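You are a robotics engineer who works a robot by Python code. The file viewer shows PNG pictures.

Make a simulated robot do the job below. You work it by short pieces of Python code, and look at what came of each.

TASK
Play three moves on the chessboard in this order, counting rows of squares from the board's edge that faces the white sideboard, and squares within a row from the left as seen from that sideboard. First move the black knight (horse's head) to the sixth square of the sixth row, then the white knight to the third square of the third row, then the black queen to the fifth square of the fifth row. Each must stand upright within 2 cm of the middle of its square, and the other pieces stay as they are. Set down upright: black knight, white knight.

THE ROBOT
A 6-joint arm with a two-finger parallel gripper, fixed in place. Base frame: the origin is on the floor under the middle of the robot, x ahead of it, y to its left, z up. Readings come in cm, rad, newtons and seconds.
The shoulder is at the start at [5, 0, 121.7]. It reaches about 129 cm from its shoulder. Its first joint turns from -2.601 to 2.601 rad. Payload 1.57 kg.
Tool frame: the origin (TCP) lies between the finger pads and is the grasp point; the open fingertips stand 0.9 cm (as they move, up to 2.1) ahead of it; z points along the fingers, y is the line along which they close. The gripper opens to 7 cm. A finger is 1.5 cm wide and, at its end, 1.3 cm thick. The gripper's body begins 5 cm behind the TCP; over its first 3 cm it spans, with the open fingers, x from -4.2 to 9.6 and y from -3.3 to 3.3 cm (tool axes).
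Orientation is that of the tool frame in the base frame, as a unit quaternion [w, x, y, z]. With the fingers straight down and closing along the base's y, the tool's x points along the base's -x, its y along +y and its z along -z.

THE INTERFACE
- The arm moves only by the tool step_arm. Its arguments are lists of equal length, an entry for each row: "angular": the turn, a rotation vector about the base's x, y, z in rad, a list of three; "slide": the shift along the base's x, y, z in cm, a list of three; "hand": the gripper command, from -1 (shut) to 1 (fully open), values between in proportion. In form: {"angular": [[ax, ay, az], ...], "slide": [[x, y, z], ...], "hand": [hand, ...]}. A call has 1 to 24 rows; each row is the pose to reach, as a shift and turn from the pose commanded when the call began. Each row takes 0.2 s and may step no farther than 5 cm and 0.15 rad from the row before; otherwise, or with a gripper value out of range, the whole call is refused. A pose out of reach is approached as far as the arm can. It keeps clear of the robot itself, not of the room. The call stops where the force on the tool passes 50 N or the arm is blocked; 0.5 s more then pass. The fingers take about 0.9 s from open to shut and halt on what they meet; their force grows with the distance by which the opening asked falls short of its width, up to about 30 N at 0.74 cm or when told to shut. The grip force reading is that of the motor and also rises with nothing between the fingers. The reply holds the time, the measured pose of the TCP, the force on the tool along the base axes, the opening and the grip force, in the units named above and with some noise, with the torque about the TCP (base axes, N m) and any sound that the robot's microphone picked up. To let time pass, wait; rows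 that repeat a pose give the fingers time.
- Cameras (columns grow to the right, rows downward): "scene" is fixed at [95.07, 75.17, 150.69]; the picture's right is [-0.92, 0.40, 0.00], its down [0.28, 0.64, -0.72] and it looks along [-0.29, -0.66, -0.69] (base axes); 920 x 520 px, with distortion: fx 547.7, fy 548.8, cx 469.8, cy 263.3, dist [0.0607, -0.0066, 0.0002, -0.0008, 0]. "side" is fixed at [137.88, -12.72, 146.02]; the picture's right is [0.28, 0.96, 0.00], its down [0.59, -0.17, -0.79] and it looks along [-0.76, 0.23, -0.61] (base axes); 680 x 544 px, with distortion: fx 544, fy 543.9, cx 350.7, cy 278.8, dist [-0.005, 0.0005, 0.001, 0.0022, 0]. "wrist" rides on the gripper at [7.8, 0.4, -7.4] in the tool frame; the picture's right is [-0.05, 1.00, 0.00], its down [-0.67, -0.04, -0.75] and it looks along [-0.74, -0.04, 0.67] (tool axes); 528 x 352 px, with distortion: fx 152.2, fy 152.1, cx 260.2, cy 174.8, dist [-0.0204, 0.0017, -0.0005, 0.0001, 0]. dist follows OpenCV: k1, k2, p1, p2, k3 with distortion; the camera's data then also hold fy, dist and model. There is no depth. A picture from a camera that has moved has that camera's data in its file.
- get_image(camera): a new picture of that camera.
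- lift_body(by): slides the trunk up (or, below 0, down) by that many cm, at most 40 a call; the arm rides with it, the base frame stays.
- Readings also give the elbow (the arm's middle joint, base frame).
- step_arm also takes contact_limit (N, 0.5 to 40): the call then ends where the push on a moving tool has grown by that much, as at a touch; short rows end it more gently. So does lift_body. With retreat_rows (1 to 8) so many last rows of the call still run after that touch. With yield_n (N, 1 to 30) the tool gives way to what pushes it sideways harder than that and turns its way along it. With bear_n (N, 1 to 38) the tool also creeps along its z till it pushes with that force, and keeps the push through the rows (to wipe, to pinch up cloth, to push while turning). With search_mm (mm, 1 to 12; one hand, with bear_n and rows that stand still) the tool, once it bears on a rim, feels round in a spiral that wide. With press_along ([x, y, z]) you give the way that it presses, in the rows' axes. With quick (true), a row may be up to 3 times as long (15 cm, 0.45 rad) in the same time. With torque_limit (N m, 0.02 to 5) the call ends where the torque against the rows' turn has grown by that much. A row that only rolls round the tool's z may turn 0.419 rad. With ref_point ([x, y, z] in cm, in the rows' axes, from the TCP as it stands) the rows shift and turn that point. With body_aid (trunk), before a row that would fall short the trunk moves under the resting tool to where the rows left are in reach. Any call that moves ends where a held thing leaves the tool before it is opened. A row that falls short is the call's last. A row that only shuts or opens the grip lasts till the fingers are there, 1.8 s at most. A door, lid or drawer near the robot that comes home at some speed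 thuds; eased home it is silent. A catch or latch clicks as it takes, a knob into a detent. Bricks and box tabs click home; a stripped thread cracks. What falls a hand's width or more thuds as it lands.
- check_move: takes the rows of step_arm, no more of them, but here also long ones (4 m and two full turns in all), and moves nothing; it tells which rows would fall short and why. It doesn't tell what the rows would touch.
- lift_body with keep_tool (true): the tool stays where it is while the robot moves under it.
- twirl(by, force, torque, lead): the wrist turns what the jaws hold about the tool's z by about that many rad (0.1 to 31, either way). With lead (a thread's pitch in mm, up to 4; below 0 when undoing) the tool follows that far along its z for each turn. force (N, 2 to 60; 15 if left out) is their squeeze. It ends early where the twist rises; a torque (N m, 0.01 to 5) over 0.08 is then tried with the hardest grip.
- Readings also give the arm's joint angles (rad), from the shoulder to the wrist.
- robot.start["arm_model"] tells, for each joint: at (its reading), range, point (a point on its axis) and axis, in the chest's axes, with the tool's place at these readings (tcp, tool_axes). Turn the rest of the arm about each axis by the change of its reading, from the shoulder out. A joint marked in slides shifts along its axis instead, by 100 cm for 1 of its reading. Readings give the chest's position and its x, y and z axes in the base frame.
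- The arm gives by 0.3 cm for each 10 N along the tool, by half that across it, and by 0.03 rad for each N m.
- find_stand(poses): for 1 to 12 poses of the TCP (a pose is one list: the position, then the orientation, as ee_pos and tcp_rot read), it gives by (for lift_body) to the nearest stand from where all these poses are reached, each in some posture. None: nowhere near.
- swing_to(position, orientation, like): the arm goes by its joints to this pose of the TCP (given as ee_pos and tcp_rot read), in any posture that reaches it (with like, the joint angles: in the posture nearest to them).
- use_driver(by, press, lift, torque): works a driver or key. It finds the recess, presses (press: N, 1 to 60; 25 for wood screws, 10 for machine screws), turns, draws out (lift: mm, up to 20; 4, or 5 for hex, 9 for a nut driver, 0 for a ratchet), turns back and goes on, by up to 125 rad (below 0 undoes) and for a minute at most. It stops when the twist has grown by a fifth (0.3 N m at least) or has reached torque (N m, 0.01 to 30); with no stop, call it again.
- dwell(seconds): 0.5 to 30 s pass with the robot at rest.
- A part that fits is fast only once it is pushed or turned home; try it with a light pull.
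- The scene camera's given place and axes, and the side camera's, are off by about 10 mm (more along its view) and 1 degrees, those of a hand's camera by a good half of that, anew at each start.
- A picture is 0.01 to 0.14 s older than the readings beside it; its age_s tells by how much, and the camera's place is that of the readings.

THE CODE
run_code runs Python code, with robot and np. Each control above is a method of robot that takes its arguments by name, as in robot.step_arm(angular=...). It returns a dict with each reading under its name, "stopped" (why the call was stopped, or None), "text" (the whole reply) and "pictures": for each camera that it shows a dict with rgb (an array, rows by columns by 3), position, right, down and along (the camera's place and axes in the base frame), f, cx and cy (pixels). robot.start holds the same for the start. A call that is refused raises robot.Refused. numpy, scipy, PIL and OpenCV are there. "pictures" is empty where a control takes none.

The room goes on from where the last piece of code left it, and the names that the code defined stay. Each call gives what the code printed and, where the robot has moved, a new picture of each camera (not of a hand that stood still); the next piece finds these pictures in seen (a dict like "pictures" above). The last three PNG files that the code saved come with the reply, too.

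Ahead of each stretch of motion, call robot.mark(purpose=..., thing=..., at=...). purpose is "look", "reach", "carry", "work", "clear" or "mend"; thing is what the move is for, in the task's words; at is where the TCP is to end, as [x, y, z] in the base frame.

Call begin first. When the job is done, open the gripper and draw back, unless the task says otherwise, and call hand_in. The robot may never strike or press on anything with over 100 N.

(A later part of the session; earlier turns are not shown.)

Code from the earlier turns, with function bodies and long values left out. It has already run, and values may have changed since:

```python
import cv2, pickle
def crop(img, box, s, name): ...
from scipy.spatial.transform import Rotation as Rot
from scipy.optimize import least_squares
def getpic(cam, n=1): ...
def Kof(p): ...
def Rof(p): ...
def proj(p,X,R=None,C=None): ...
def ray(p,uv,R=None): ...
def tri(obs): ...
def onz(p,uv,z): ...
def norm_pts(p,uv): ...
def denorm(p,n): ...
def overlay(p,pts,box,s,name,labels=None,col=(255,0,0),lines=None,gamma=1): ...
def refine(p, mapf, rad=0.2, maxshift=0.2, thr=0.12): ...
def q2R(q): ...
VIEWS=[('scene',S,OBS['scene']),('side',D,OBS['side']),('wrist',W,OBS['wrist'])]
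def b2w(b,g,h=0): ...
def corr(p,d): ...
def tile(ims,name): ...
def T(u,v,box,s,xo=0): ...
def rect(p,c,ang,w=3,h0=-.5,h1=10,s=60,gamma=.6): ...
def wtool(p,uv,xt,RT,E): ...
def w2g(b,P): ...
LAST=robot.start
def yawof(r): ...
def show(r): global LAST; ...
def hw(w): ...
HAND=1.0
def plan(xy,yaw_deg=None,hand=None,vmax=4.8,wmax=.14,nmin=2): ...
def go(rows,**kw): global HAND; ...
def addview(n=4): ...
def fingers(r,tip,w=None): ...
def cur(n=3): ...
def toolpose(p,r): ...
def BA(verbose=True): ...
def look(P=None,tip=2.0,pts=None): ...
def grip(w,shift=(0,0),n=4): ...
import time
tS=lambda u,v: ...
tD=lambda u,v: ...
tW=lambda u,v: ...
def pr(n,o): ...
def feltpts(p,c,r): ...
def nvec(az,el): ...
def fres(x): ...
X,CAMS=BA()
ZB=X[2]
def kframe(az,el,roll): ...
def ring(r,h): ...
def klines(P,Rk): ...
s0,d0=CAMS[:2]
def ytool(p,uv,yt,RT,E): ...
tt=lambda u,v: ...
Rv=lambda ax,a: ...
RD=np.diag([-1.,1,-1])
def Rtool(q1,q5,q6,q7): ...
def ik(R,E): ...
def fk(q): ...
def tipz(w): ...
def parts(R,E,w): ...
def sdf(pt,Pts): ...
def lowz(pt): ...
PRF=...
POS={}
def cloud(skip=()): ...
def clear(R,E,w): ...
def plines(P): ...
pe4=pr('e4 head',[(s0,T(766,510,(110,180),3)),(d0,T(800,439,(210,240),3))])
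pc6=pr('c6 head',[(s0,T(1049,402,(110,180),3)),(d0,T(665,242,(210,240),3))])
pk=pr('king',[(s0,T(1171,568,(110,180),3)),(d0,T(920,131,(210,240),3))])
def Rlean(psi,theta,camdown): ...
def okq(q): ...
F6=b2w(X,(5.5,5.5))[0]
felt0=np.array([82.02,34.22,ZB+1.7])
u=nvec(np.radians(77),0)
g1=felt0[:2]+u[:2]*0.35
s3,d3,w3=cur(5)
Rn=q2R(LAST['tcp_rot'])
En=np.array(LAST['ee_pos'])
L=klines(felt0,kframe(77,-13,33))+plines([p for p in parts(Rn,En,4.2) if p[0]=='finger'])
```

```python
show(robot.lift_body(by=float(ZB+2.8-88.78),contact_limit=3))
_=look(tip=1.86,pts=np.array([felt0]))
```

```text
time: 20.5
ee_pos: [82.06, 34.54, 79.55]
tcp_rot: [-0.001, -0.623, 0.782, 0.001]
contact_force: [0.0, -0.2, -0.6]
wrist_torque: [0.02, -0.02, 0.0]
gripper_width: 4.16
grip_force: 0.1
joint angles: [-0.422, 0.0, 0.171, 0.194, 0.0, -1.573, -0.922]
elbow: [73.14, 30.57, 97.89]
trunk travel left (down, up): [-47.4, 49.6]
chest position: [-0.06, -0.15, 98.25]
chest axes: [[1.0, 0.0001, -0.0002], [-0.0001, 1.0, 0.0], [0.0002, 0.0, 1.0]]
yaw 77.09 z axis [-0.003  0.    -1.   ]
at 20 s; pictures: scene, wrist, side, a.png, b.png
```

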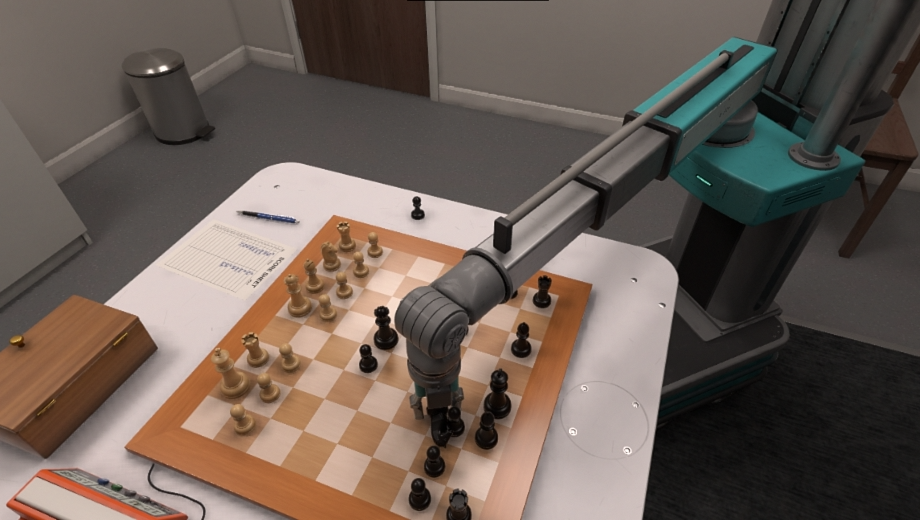

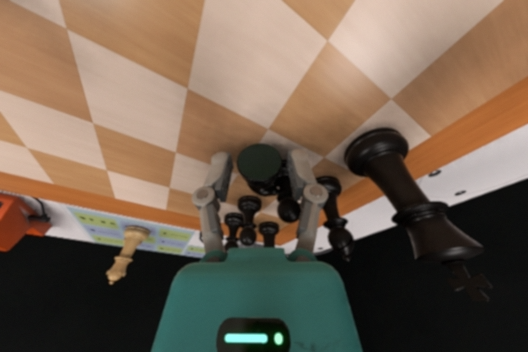

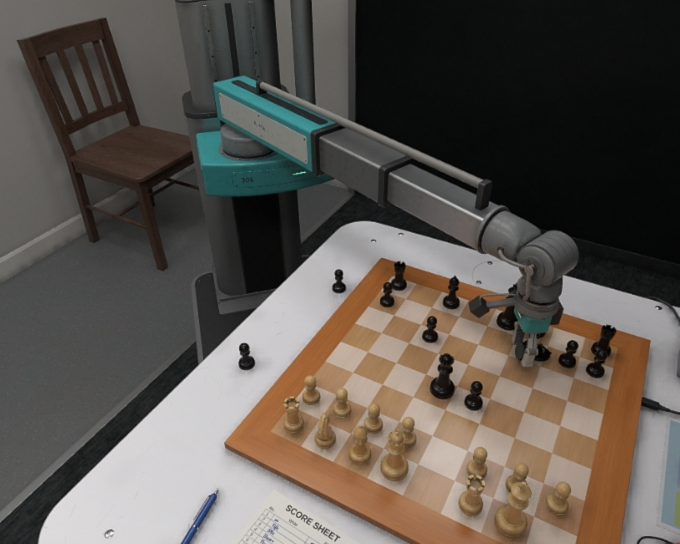

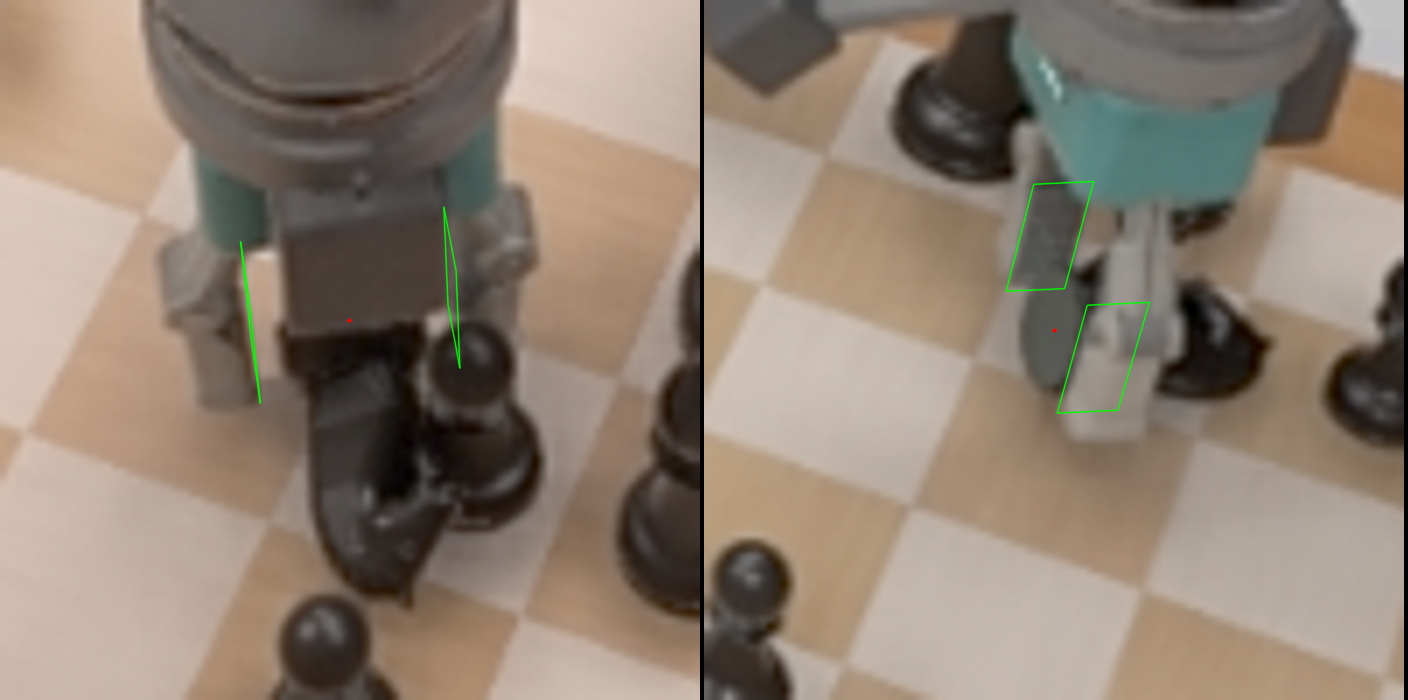

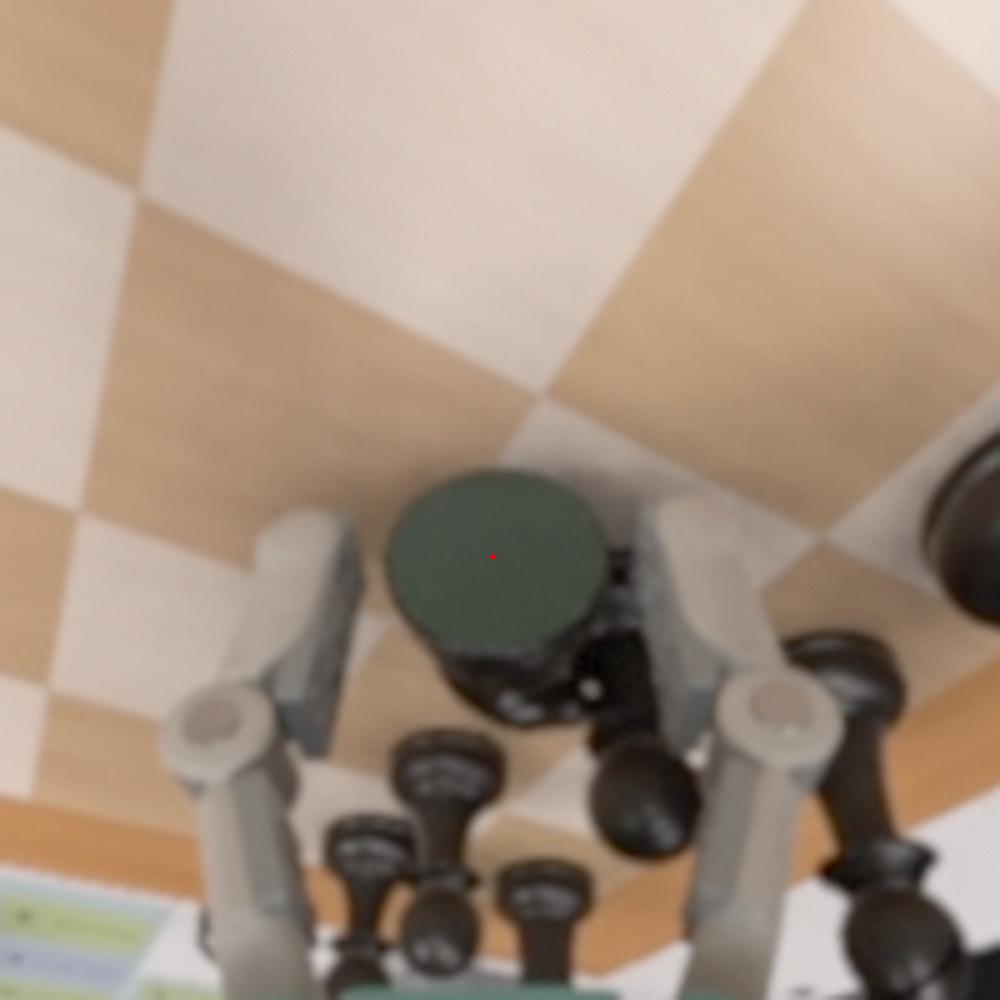

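```python
grip(2.5,n=2)
_=look(tip=2.0,pts=np.array([felt0])); WG=_[2]
```

```text
time: 21.5
ee_pos: [82.07, 34.54, 79.56]
tcp_rot: [-0.001, -0.623, 0.782, 0.001]
contact_force: [0.4, -0.4, 2.5]
mean force: [0.05, -0.01, 0.62]
wrist_torque: [-0.01, -0.02, -0.01]
gripper_width: 3.21
grip_force: 23.6
joint angles: [-0.422, 0.0, 0.171, 0.194, 0.0, -1.573, -0.922]
elbow: [73.14, 30.57, 97.89]
joints allow a turn about the tool's z of: [3.84, -2.094]
trunk travel left (down, up): [-47.4, 49.6]
chest position: [-0.08, -0.15, 98.25]
chest axes: [[1.0, 0.0001, 0.0], [-0.0001, 1.0, 0.0], [0.0, 0.0, 1.0]]
yaw 77.09 z axis [-0.003  0.    -1.   ]
at 22 s; pictures: scene, wrist, side, a.png, b.png
```

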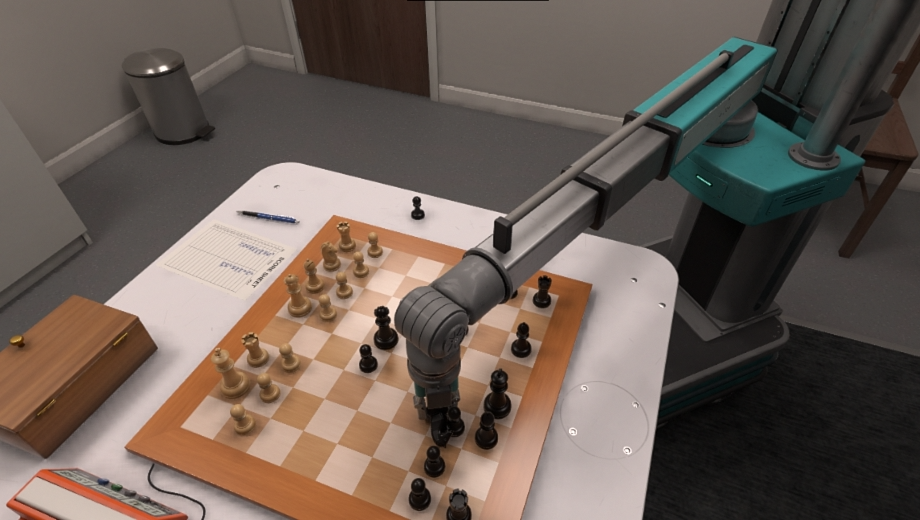

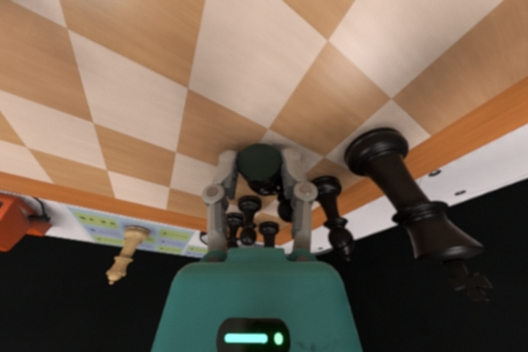

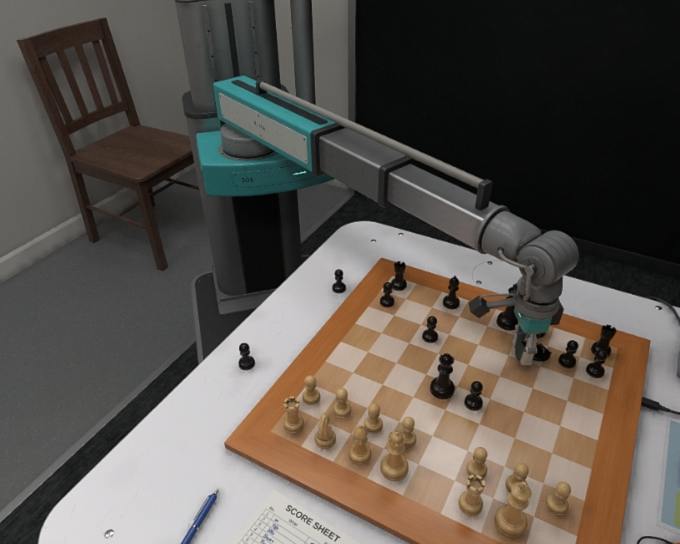

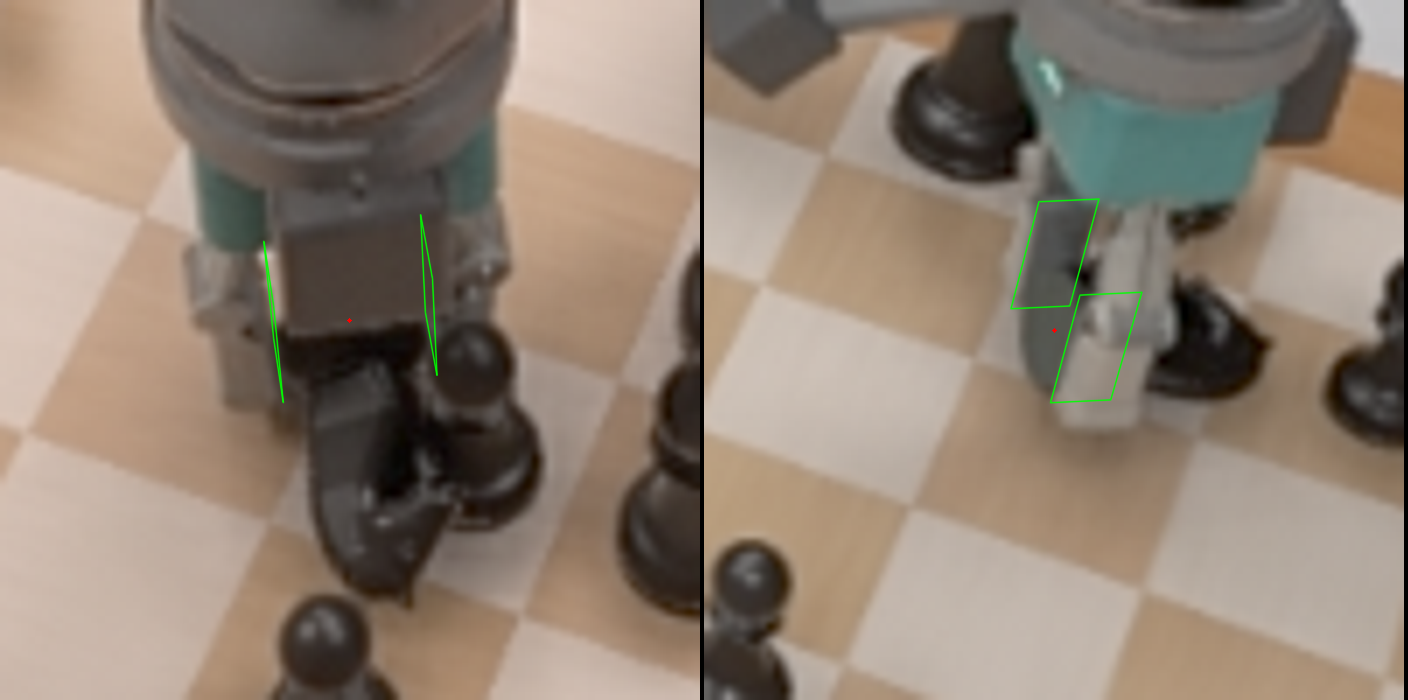

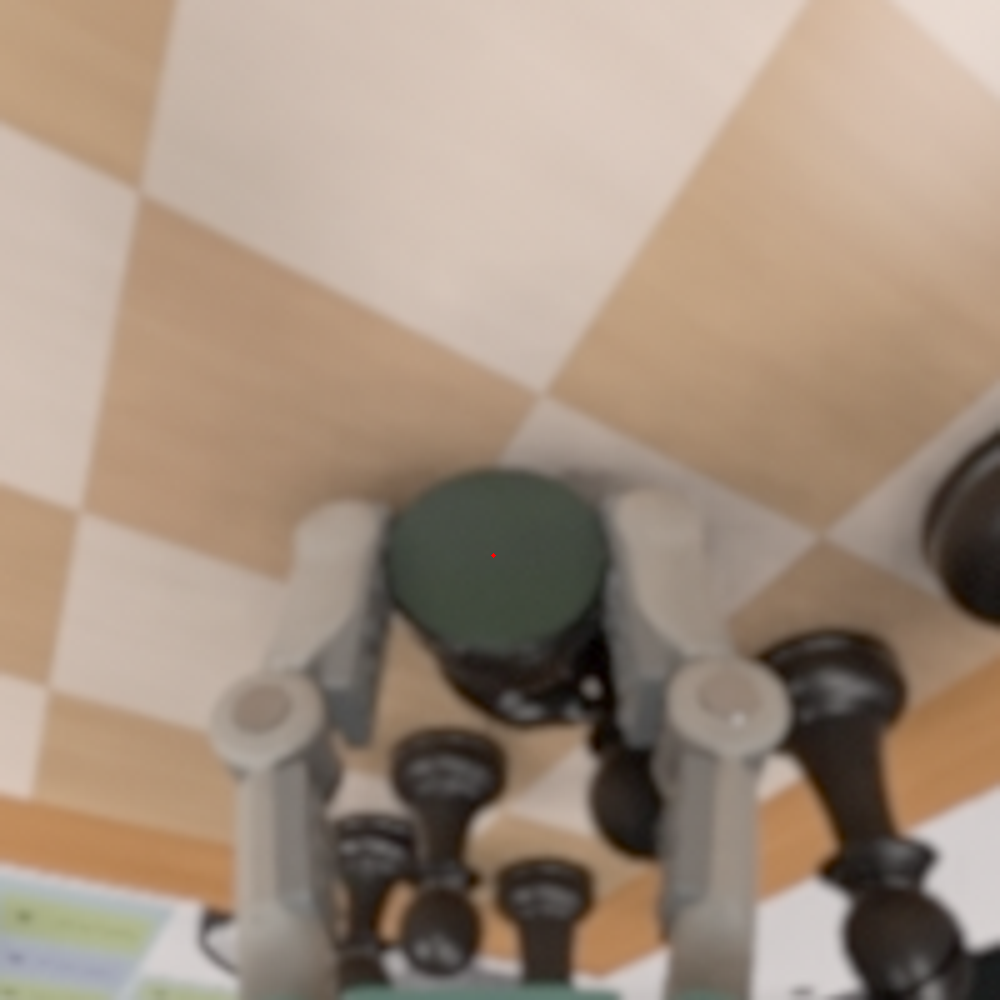

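```python
def pose(): return q2R(LAST['tcp_rot']),np.array(LAST['ee_pos'],float)
def rows_from(poses,hands):
    R0,E0_=pose()
    ang=[];prev=np.zeros(3)
    for R,E in poses:
        v=Rot.from_matrix(R@R0.T).as_rotvec(); n=np.linalg.norm(v)
        if n>1e-6:
            v2=v*(1-2*np.pi/n)
            if np.linalg.norm(v2-prev)<np.linalg.norm(v-prev): v=v2
        ang.append(v.tolist()); prev=v
    return dict(angular=ang,slide=[(E-E0_).tolist() for R,E in poses],hand=[float(h) for h in hands])
def pclear(Pts,skip=()):
    b=(99,)
    for sq,(t,c) in POS.items():
        if sq in skip: continue
        pr_=np.array(PRF[t]); hh=np.linspace(0,pr_[-1,1],30); rr=np.interp(hh,pr_[:,1],pr_[:,0])
        r=np.hypot(*(Pts[:,:2]-c[:2]).T); h=Pts[:,2]-ZB
        d=np.hypot(np.maximum(r[:,None]-rr,0),h[:,None]-hh).min()
        if d<b[0]: b=(round(float(d),2),sq)
    return b
ss=lambda t:(lambda c:3*c*c-2*c**3)(np.clip(t,0,1))
R0,E0_=pose(); E0_[2]+=.6
KP=(np.vstack(klines(felt0+[0,0,.6],kframe(77,-13,33)))-E0_)@R0
dst=np.array([95.9,29.8]); n=24
def path(R0,E0_):
    out=[]
    for t in np.arange(1,n+1)/n:
        s=ss(t); c=E0_[:2]+[5,-3.2]; xy=(1-s)**2*E0_[:2]+2*s*(1-s)*c+s*s*dst
        out.append((Rv([0,0,1],np.radians(105)*ss((t-.2)/.8))@R0,np.r_[xy,E0_[2]]))
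    return out
PP=path(R0,E0_)
cs=[(clear(R,E,3.2)[0],pclear(KP@R.T+E)) for R,E in PP]
print(cs)
assert min(c[0][0] for c in cs[3:])>.5 and min(c[1][0] for c in cs[4:])>.5
robot.mark(purpose='mend',thing='black knight',at=[95.9,29.8,79.55])
show(robot.lift_body(by=0.6))
assert LAST['stopped'] is None and LAST['gripper_width']>3
go(rows_from(path(*pose()),[HAND]*n))
_=look(tip=2.0)
```

```text
[((0.76, 'finger', 'f7'), (0.35, 'f7')), ((0.81, 'finger', 'f7'), (0.51, 'f7')), ((0.89, 'finger', 'f7'), (0.78, 'f7')), ((1.0, 'finger', 'f7'), (1.03, 'f7')), ((1.13, 'finger', 'f7'), (1.24, 'g7')), ((1.42, 'finger', 'f7'), (1.33, 'g7')), ((1.83, 'finger', 'f7'), (1.49, 'g7')), ((2.44, 'finger', 'f7'), (1.72, 'g7')), ((3.2, 'finger', 'f7'), (2.01, 'g7')), ((4.05, 'finger', 'f7'), (2.37, 'g7')), ((5.0, 'finger', 'f7'), (2.82, 'g7')), ((5.75, 'cam', 'e4'), (3.36, 'g7')), ((6.21, 'finger', 'e4'), (4.01, 'g7')), ((5.41, 'finger', 'e4'), (4.56, 'f7')), ((4.82, 'finger', 'e4'), (5.13, 'f7')), ((4.58, 'knuckle', 'e4'), (5.85, 'f7')), ((4.7, 'knuckle', 'e4'), (6.26, 'e4')), ((4.88, 'knuckle', 'e4'), (6.41, 'e4')), ((5.06, 'knuckle', 'e4'), (6.52, 'e4')), ((5.42, 'finger', 'e4'), (6.08, 'e4')), ((5.82, 'finger', 'e4'), (5.81, 'e4')), ((6.17, 'finger', 'e4'), (5.66, 'e4')), ((6.42, 'finger', 'e4'), (5.6, 'e4')), ((6.51, 'finger', 'e4'), (5.59, 'e4'))]
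time: 22.4
ee_pos: [82.09, 34.53, 80.19]
tcp_rot: [-0.001, -0.623, 0.782, 0.001]
contact_force: [0.0, 1.3, -0.7]
wrist_torque: [0.03, 0.02, -0.01]
gripper_width: 3.21
grip_force: 22.8
joint angles: [-0.422, 0.0, 0.171, 0.194, 0.0, -1.573, -0.922]
elbow: [73.08, 30.91, 98.63]
trunk travel left (down, up): [-48.0, 49.0]
chest position: [0.02, 0.05, 98.76]
chest axes: [[1.0, 0.0001, -0.0002], [-0.0001, 1.0, -0.0001], [0.0002, 0.0001, 1.0]]
yaw 77.09 z axis [-0.003  0.    -1.   ]
time: 27.5
ee_pos: [95.94, 29.88, 80.17]
tcp_rot: [0.001, 1.0, 0.018, -0.003]
contact_force: [-0.3, -0.4, -0.7]
wrist_torque: [-0.01, 0.01, 0.01]
gripper_width: 3.21
grip_force: 23.1
joint angles: [-0.318, 0.0, 0.229, 0.25, 0.0, -1.576, -2.861]
elbow: [86.54, 26.52, 98.75]
joints allow a turn about the tool's z of: [5.76, 0.0]
trunk travel left (down, up): [-48.0, 49.0]
chest position: [0.03, 0.04, 98.8]
chest axes: [[1.0, 0.0, -0.0002], [0.0, 1.0, 0.0], [0.0002, 0.0, 1.0]]
yaw -177.94 z axis [-0.006 -0.002 -1.   ]
at 27 s; pictures: scene, wrist, side, a.png, b.png
```

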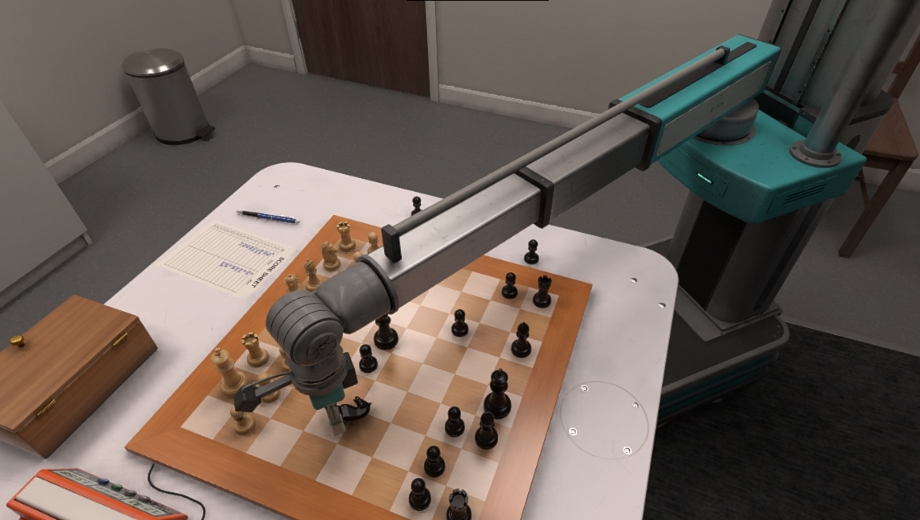

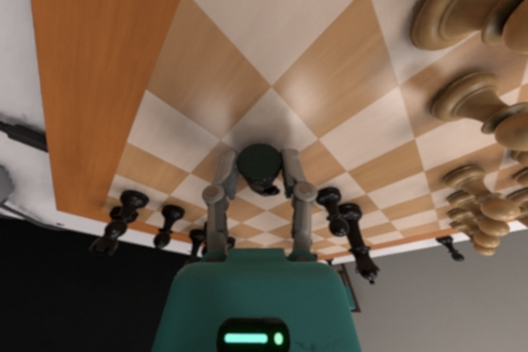

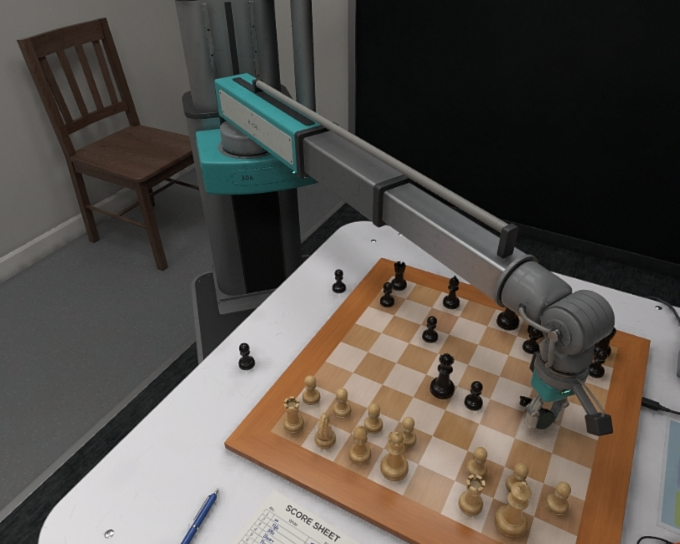

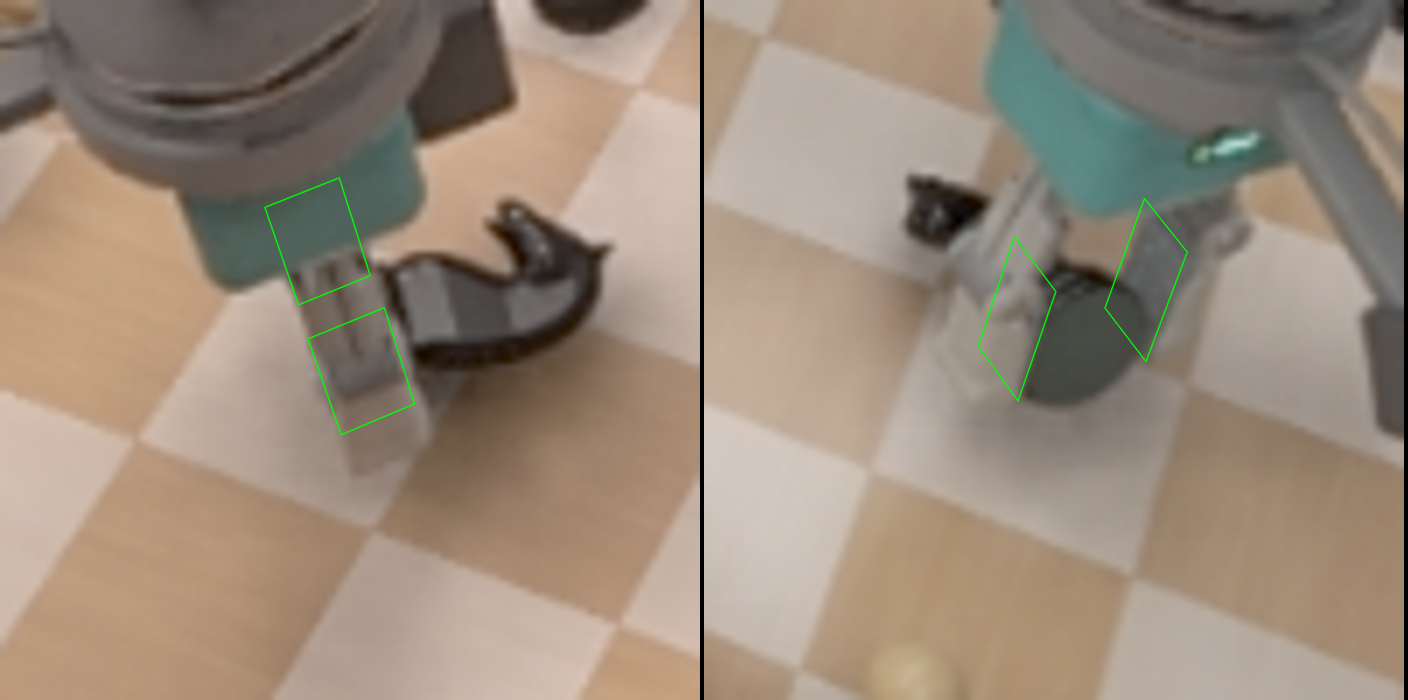

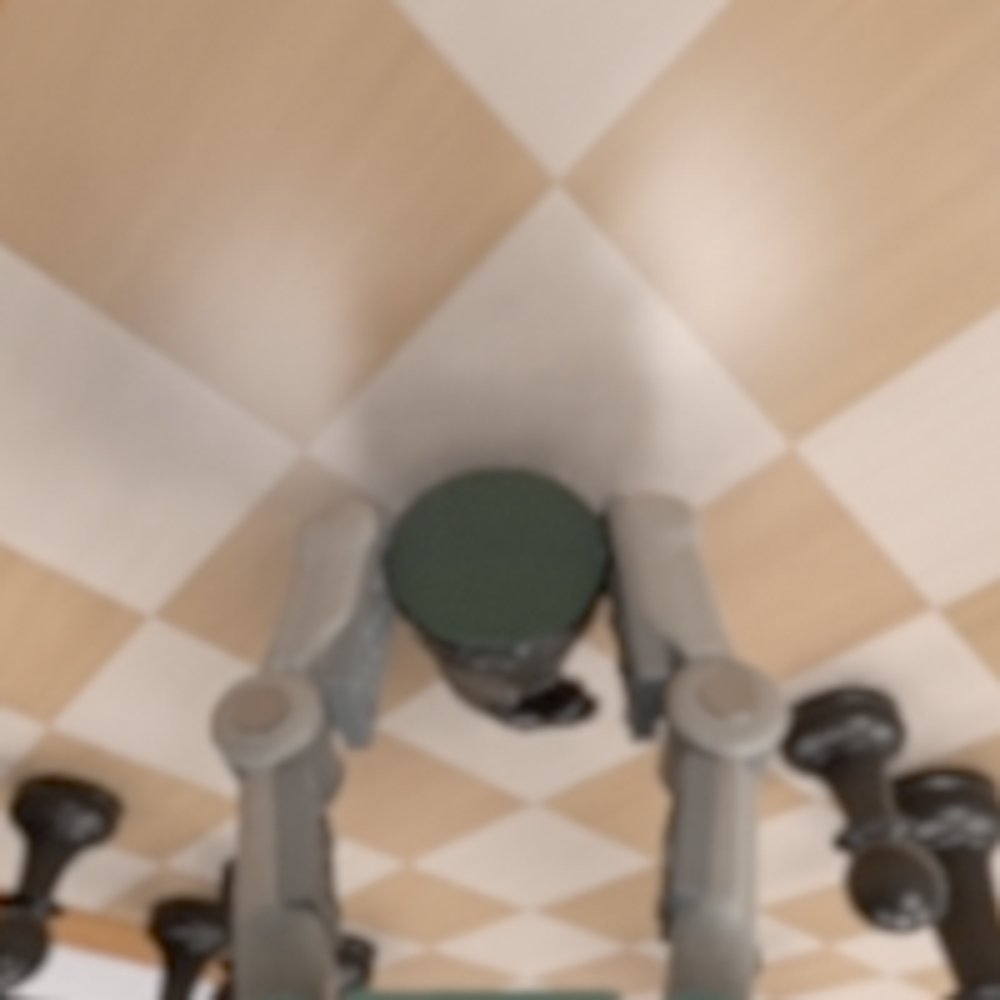

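```python
sP=_[0]; RP,EP=pose()
Wv=addview(5); X,CAMS=BA(); ZB=X[2]
show(robot.lift_body(by=-0.62))
grip(5.6,n=4)
time.sleep(3)
s4,d4,w4=look(tip=1.5)
```

```text
corners 15
board [84.862 21.269 76.772  0.786  5.508] [0.028 0.026 0.136 0.001 0.004]
scene [-0.087  0.777  1.31   0.01  -0.007 -0.001] [0.066 0.116 0.117 0.001 0.001 0.001]
side [-0.088 -0.339  0.503  0.004 -0.001 -0.001] [0.093 0.12  0.1   0.001 0.001 0.001]
wrist [ 0.038 -0.382  0.395  0.004  0.001  0.004] [0.018 0.098 0.096 0.001 0.001 0.001]
fing [ 0.798  4.602 -2.906  3.239 -1.945  0.748  3.601] res [-0.3 -0.5  0.6  0.4  0.4  0.9 -0.1 -0.5  0.6 -0.   0.5  0.8 -1.  -0.4 -0.7  0.7 -0.6  0.  -0.1  0.6  0.2 -0.1 -0.4  0.3 -0.6 -0.5  0.3 -0.2 -0.2
 -0.2]
rms [0.03, 0.03, 0.06, 0.08, 0.09, 0.27]
time: 28.1
ee_pos: [95.88, 29.82, 79.69]
tcp_rot: [0.001, 1.0, 0.017, -0.002]
contact_force: [0.0, -0.6, 5.8]
wrist_torque: [-0.04, 0.01, 0.03]
gripper_width: 3.21
grip_force: 23.8
joint angles: [-0.318, 0.0, 0.229, 0.25, 0.0, -1.574, -2.861]
elbow: [86.34, 26.96, 97.87]
trunk travel left (down, up): [-47.4, 49.6]
chest position: [-0.11, -0.1, 98.23]
chest axes: [[1.0, 0.0, 0.0006], [0.0, 1.0, 0.0002], [-0.0006, -0.0002, 1.0]]
yaw -178.05 z axis [-0.004 -0.002 -1.   ]
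time: 30.1
ee_pos: [96.02, 29.83, 79.42]
tcp_rot: [0.001, 1.0, 0.017, -0.002]
contact_force: [0.4, -0.1, -0.1]
mean force: [0.29, 0.03, 0.9]
wrist_torque: [0.01, -0.02, -0.01]
gripper_width: 5.53
grip_force: 0.1
joint angles: [-0.318, 0.0, 0.229, 0.25, 0.0, -1.574, -2.861]
elbow: [86.44, 26.57, 97.8]
joints allow a turn about the tool's z of: [5.76, 0.0]
trunk travel left (down, up): [-47.4, 49.6]
chest position: [-0.09, -0.02, 98.22]
chest axes: [[1.0, 0.0, -0.0002], [0.0, 1.0, 0.0], [0.0002, 0.0, 1.0]]
yaw -178.05 z axis [-0.004 -0.002 -1.   ]
at 30 s; pictures: scene, wrist, side, a.png, b.png
```

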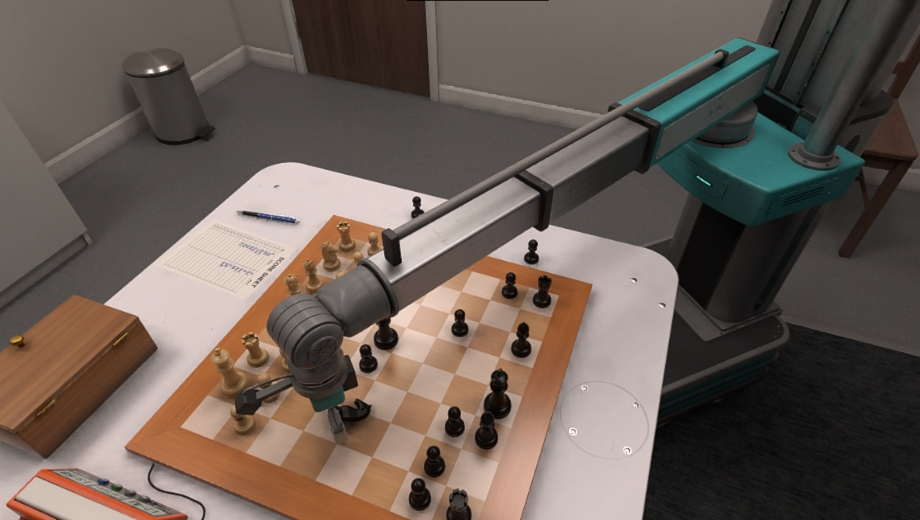

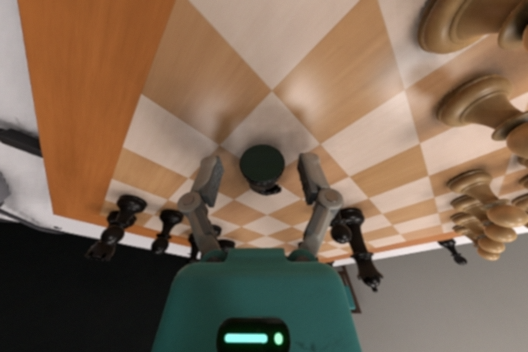

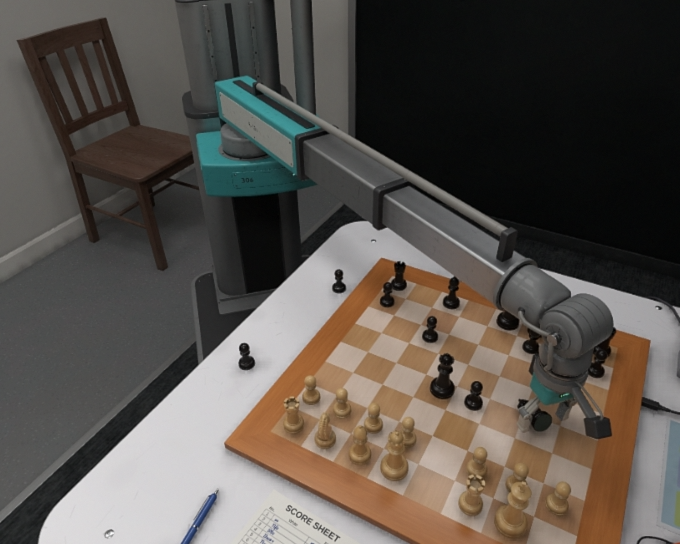

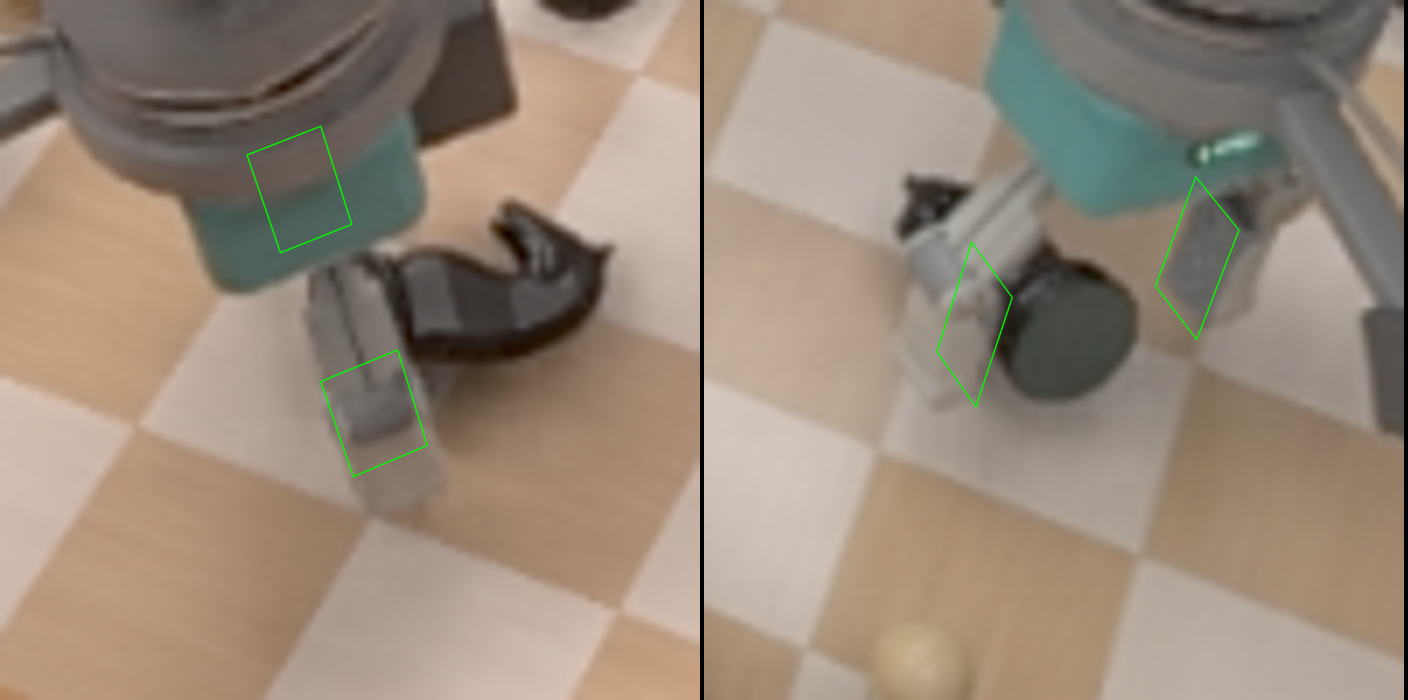

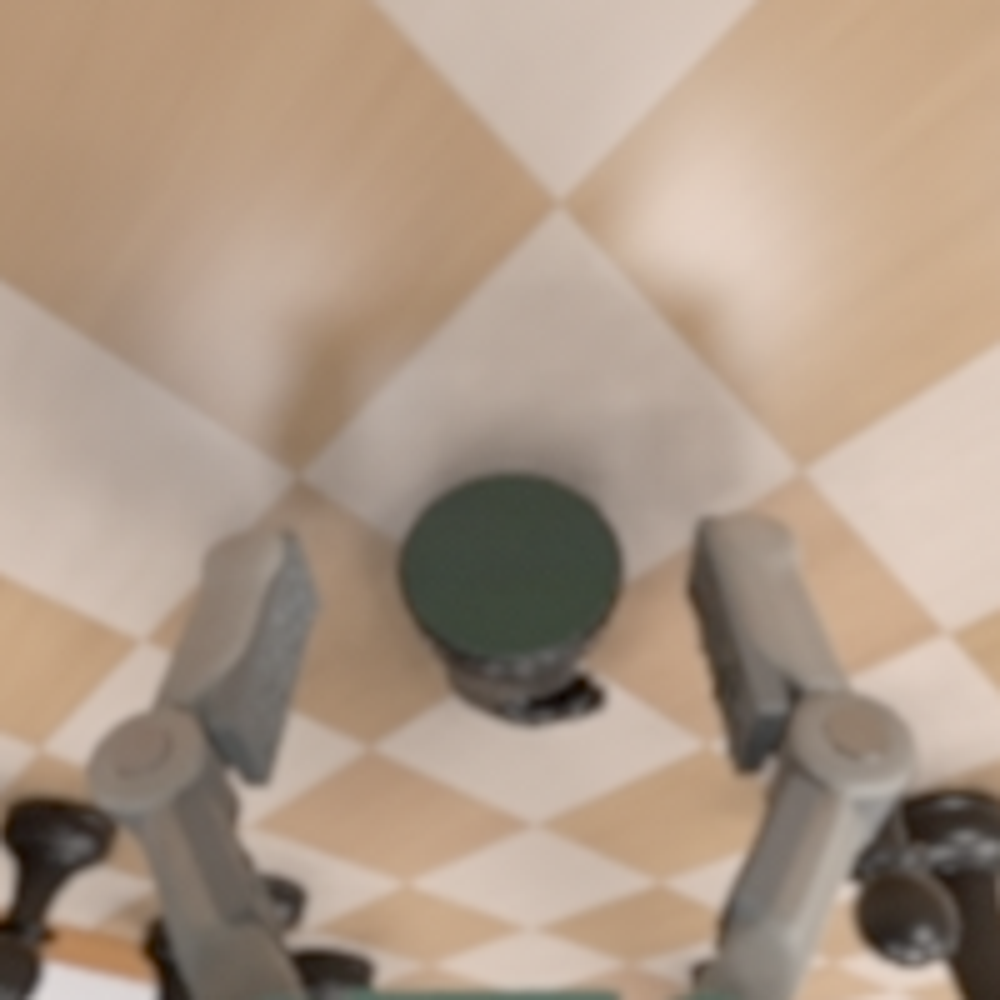

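```python
VIEWS.pop()  # the very low view has too much perspective for the corner fitter
X,CAMS=BA(False); ZB=X[2]
s4,d4,w4=cur(8)
def boxof(p,P):
    u,v=proj(p,P)[0].astype(int); return (u-50,v-50)
tile([overlay(s4,[],(330,385,380,435),12,None,gamma=.5),overlay(d4,[],(510,390,560,440),10,None,gamma=.5),overlay(w4,[],(232,140,292,200),8,None,gamma=.5)],'a.png')
felt1=np.array([96.3,29.65,ZB+1.65])
L=klines(felt1,kframe(182,-13,28))
tile([overlay(s4,[],(330,385,380,435),12,None,gamma=.5,lines=[proj(s4,l) for l in L]),overlay(d4,[],(510,390,560,440),10,None,gamma=.5,lines=[proj(d4,l) for l in L]),overlay(w4,[],(232,140,292,200),8,None,gamma=.5,lines=[proj(w4,l) for l in L])],'b.png')
```

```text
at 30 s; pictures: a.png, b.png
```

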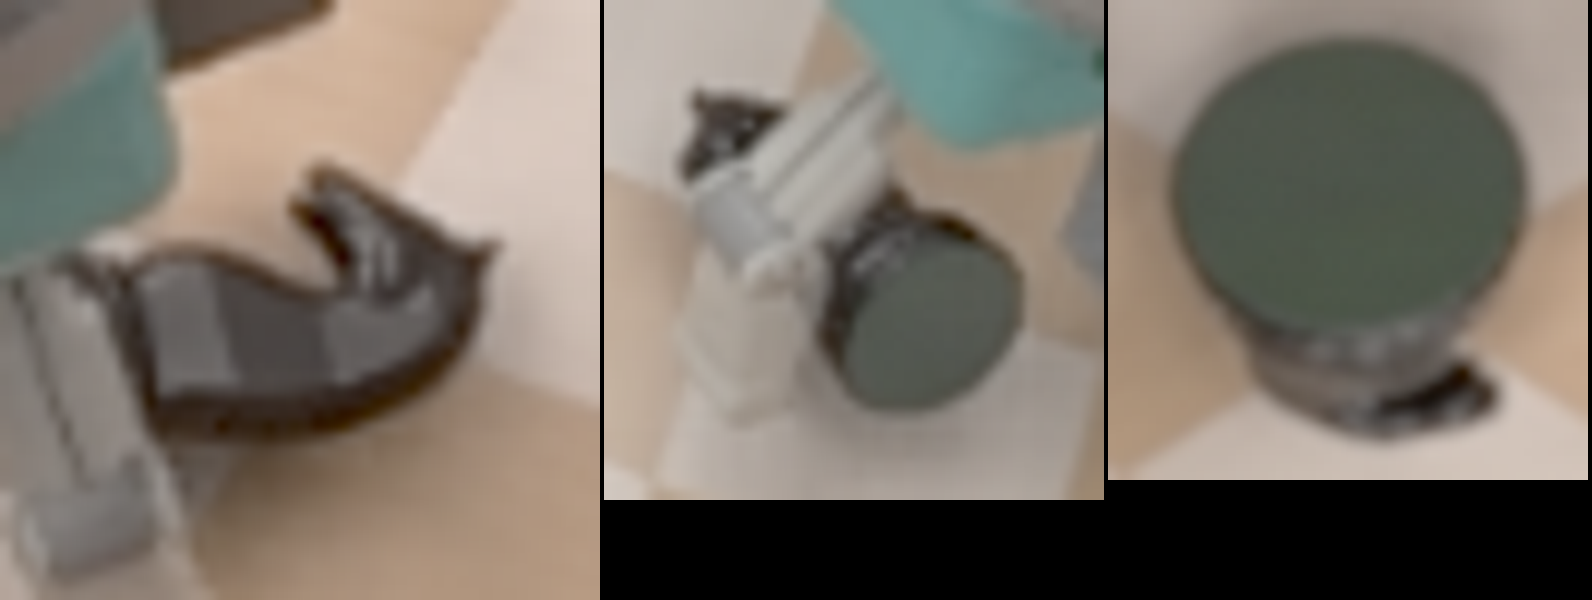

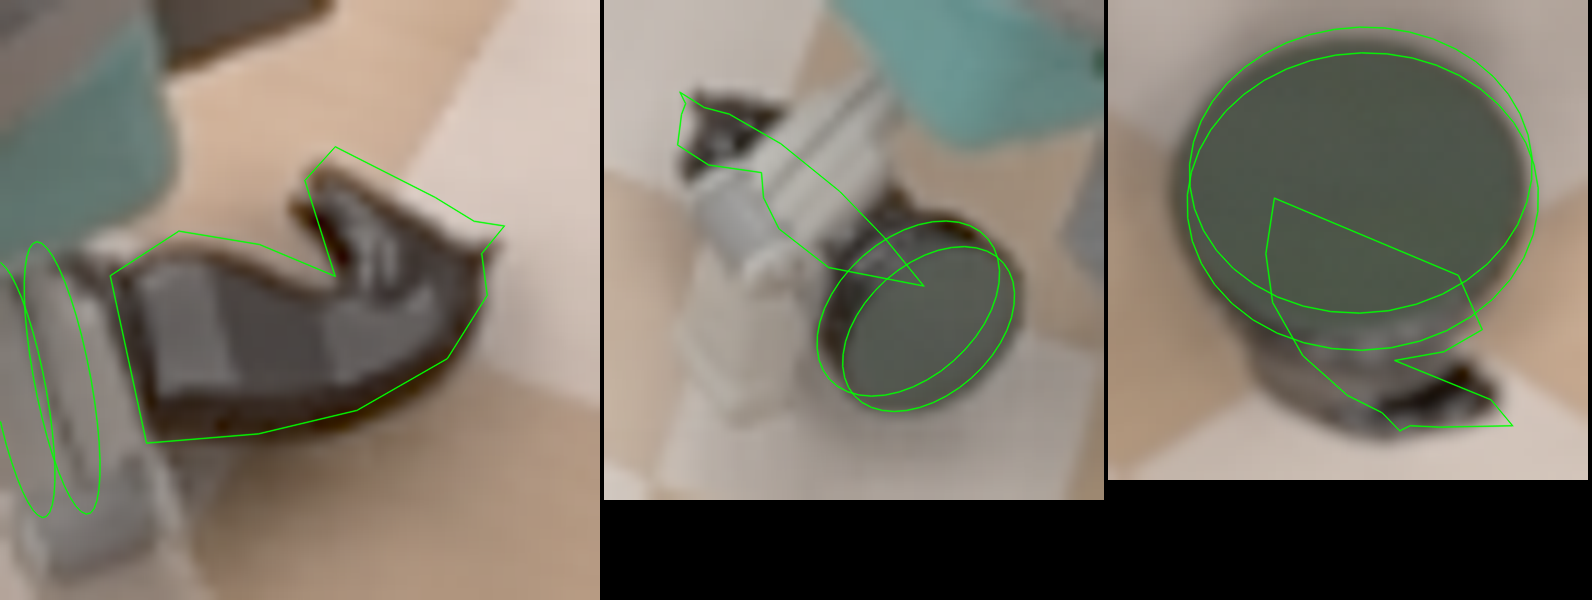

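```python
tS=lambda u,v:(s4,T(u,v,(330,385),12)); tD=lambda u,v:(d4,T(u,v,(510,390),10,604)); tW=lambda u,v:(w4,T(u,v,(232,140),8,1108))
ear=pr('ear',[tS(499,245),tD(697,91)]); muz=pr('muz',[tS(318,166),tD(688,172)]); felt1=pr('felt',[tD(933,322),tW(1351,186)])
# knight-frame model points (forward, side, up) from the upright pictures
for nm,g,e,m in (('BN',(80.90,45.05),(80.845,44.692,83.172),(80.368,43.329,81.394)),('WN',(88.96,-2.25),(88.683,-2.166,83.184),(87.39,-1.562,81.204))):
    print(nm,np.linalg.norm(np.array(e[:2])-g),e[2]-77.139,np.linalg.norm(np.array(m[:2])-g),m[2]-77.139)
MP=dict(felt=[0,0,0],ear=[.32,0,6.02],muz=[1.75,0,4.15])
def fitk(obs,x0):
    f=lambda x:np.concatenate([proj(p,x[:3]+kframe(*x[3:])@MP[n])[0]-uv for n,(p,uv) in obs])
    r=least_squares(f,x0); print('fit',r.x-[0,0,ZB,0,0,0],r.fun.round(1)); return r.x
K1=fitk([('ear',tS(499,245)),('ear',tD(697,91)),('muz',tS(318,166)),('muz',tD(688,172)),('felt',tD(933,322)),('felt',tW(1351,186))],np.r_[felt1,182,-13,28])
Rk=kframe(*K1[3:])
def rectp(p,O,e1,e2,w=3,h0=-.5,h1=7,s=100,gamma=.5):
    us=np.arange(-w*s,w*s)/s; hs=h1-np.arange(0,int((h1-h0)*s))/s
    U,Hh=np.meshgrid(us,hs); uv=proj(p,O+U.reshape(-1,1)*e1+Hh.reshape(-1,1)*e2).astype(np.float32)
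    im=cv2.remap((255*(np.asarray(p['rgb'],float)/255)**gamma).astype(np.uint8),uv[:,0].reshape(U.shape),uv[:,1].reshape(U.shape),cv2.INTER_CUBIC)
    for k in np.arange(0,h1,.5):
        y=int((h1-k)*s); cv2.putText(im,str(k),(2,y),0,.5,(255,0,0),1)
        for u in np.arange(-w,w,.5): cv2.circle(im,(int((u+w)*s),y),2,(255,0,0) if u else (0,255,0),-1)
    return im
tile([rectp(s4,K1[:3],Rk[:,0],Rk[:,2])],'a.png')
```

```text
ear [90.5  29.39  0.49] [array([ 0.1, -0.1]), array([0.1, 0.1])]
muz [92.32 27.95  1.24] [array([-0.2,  0.3]), array([-0.2, -0.2])]
felt [96.27 29.7   1.87] [array([ 0. , -0.4]), array([ 0.3, -0.8])]
BN 0.36220022087237685 6.033000000000001 1.8013508819771897 4.25500000000001
WN 0.2894563870430098 6.045000000000002 1.7141306834661056 4.064999999999998
fit [ 96.349  29.706   1.998 180.217 -14.787   8.864] [-0.1 -0.2  0.1  0.1  0.1  0.4 -0.4 -0.3  0.5 -0.6  0.2 -0.3]
at 30 s; pictures: a.png
```

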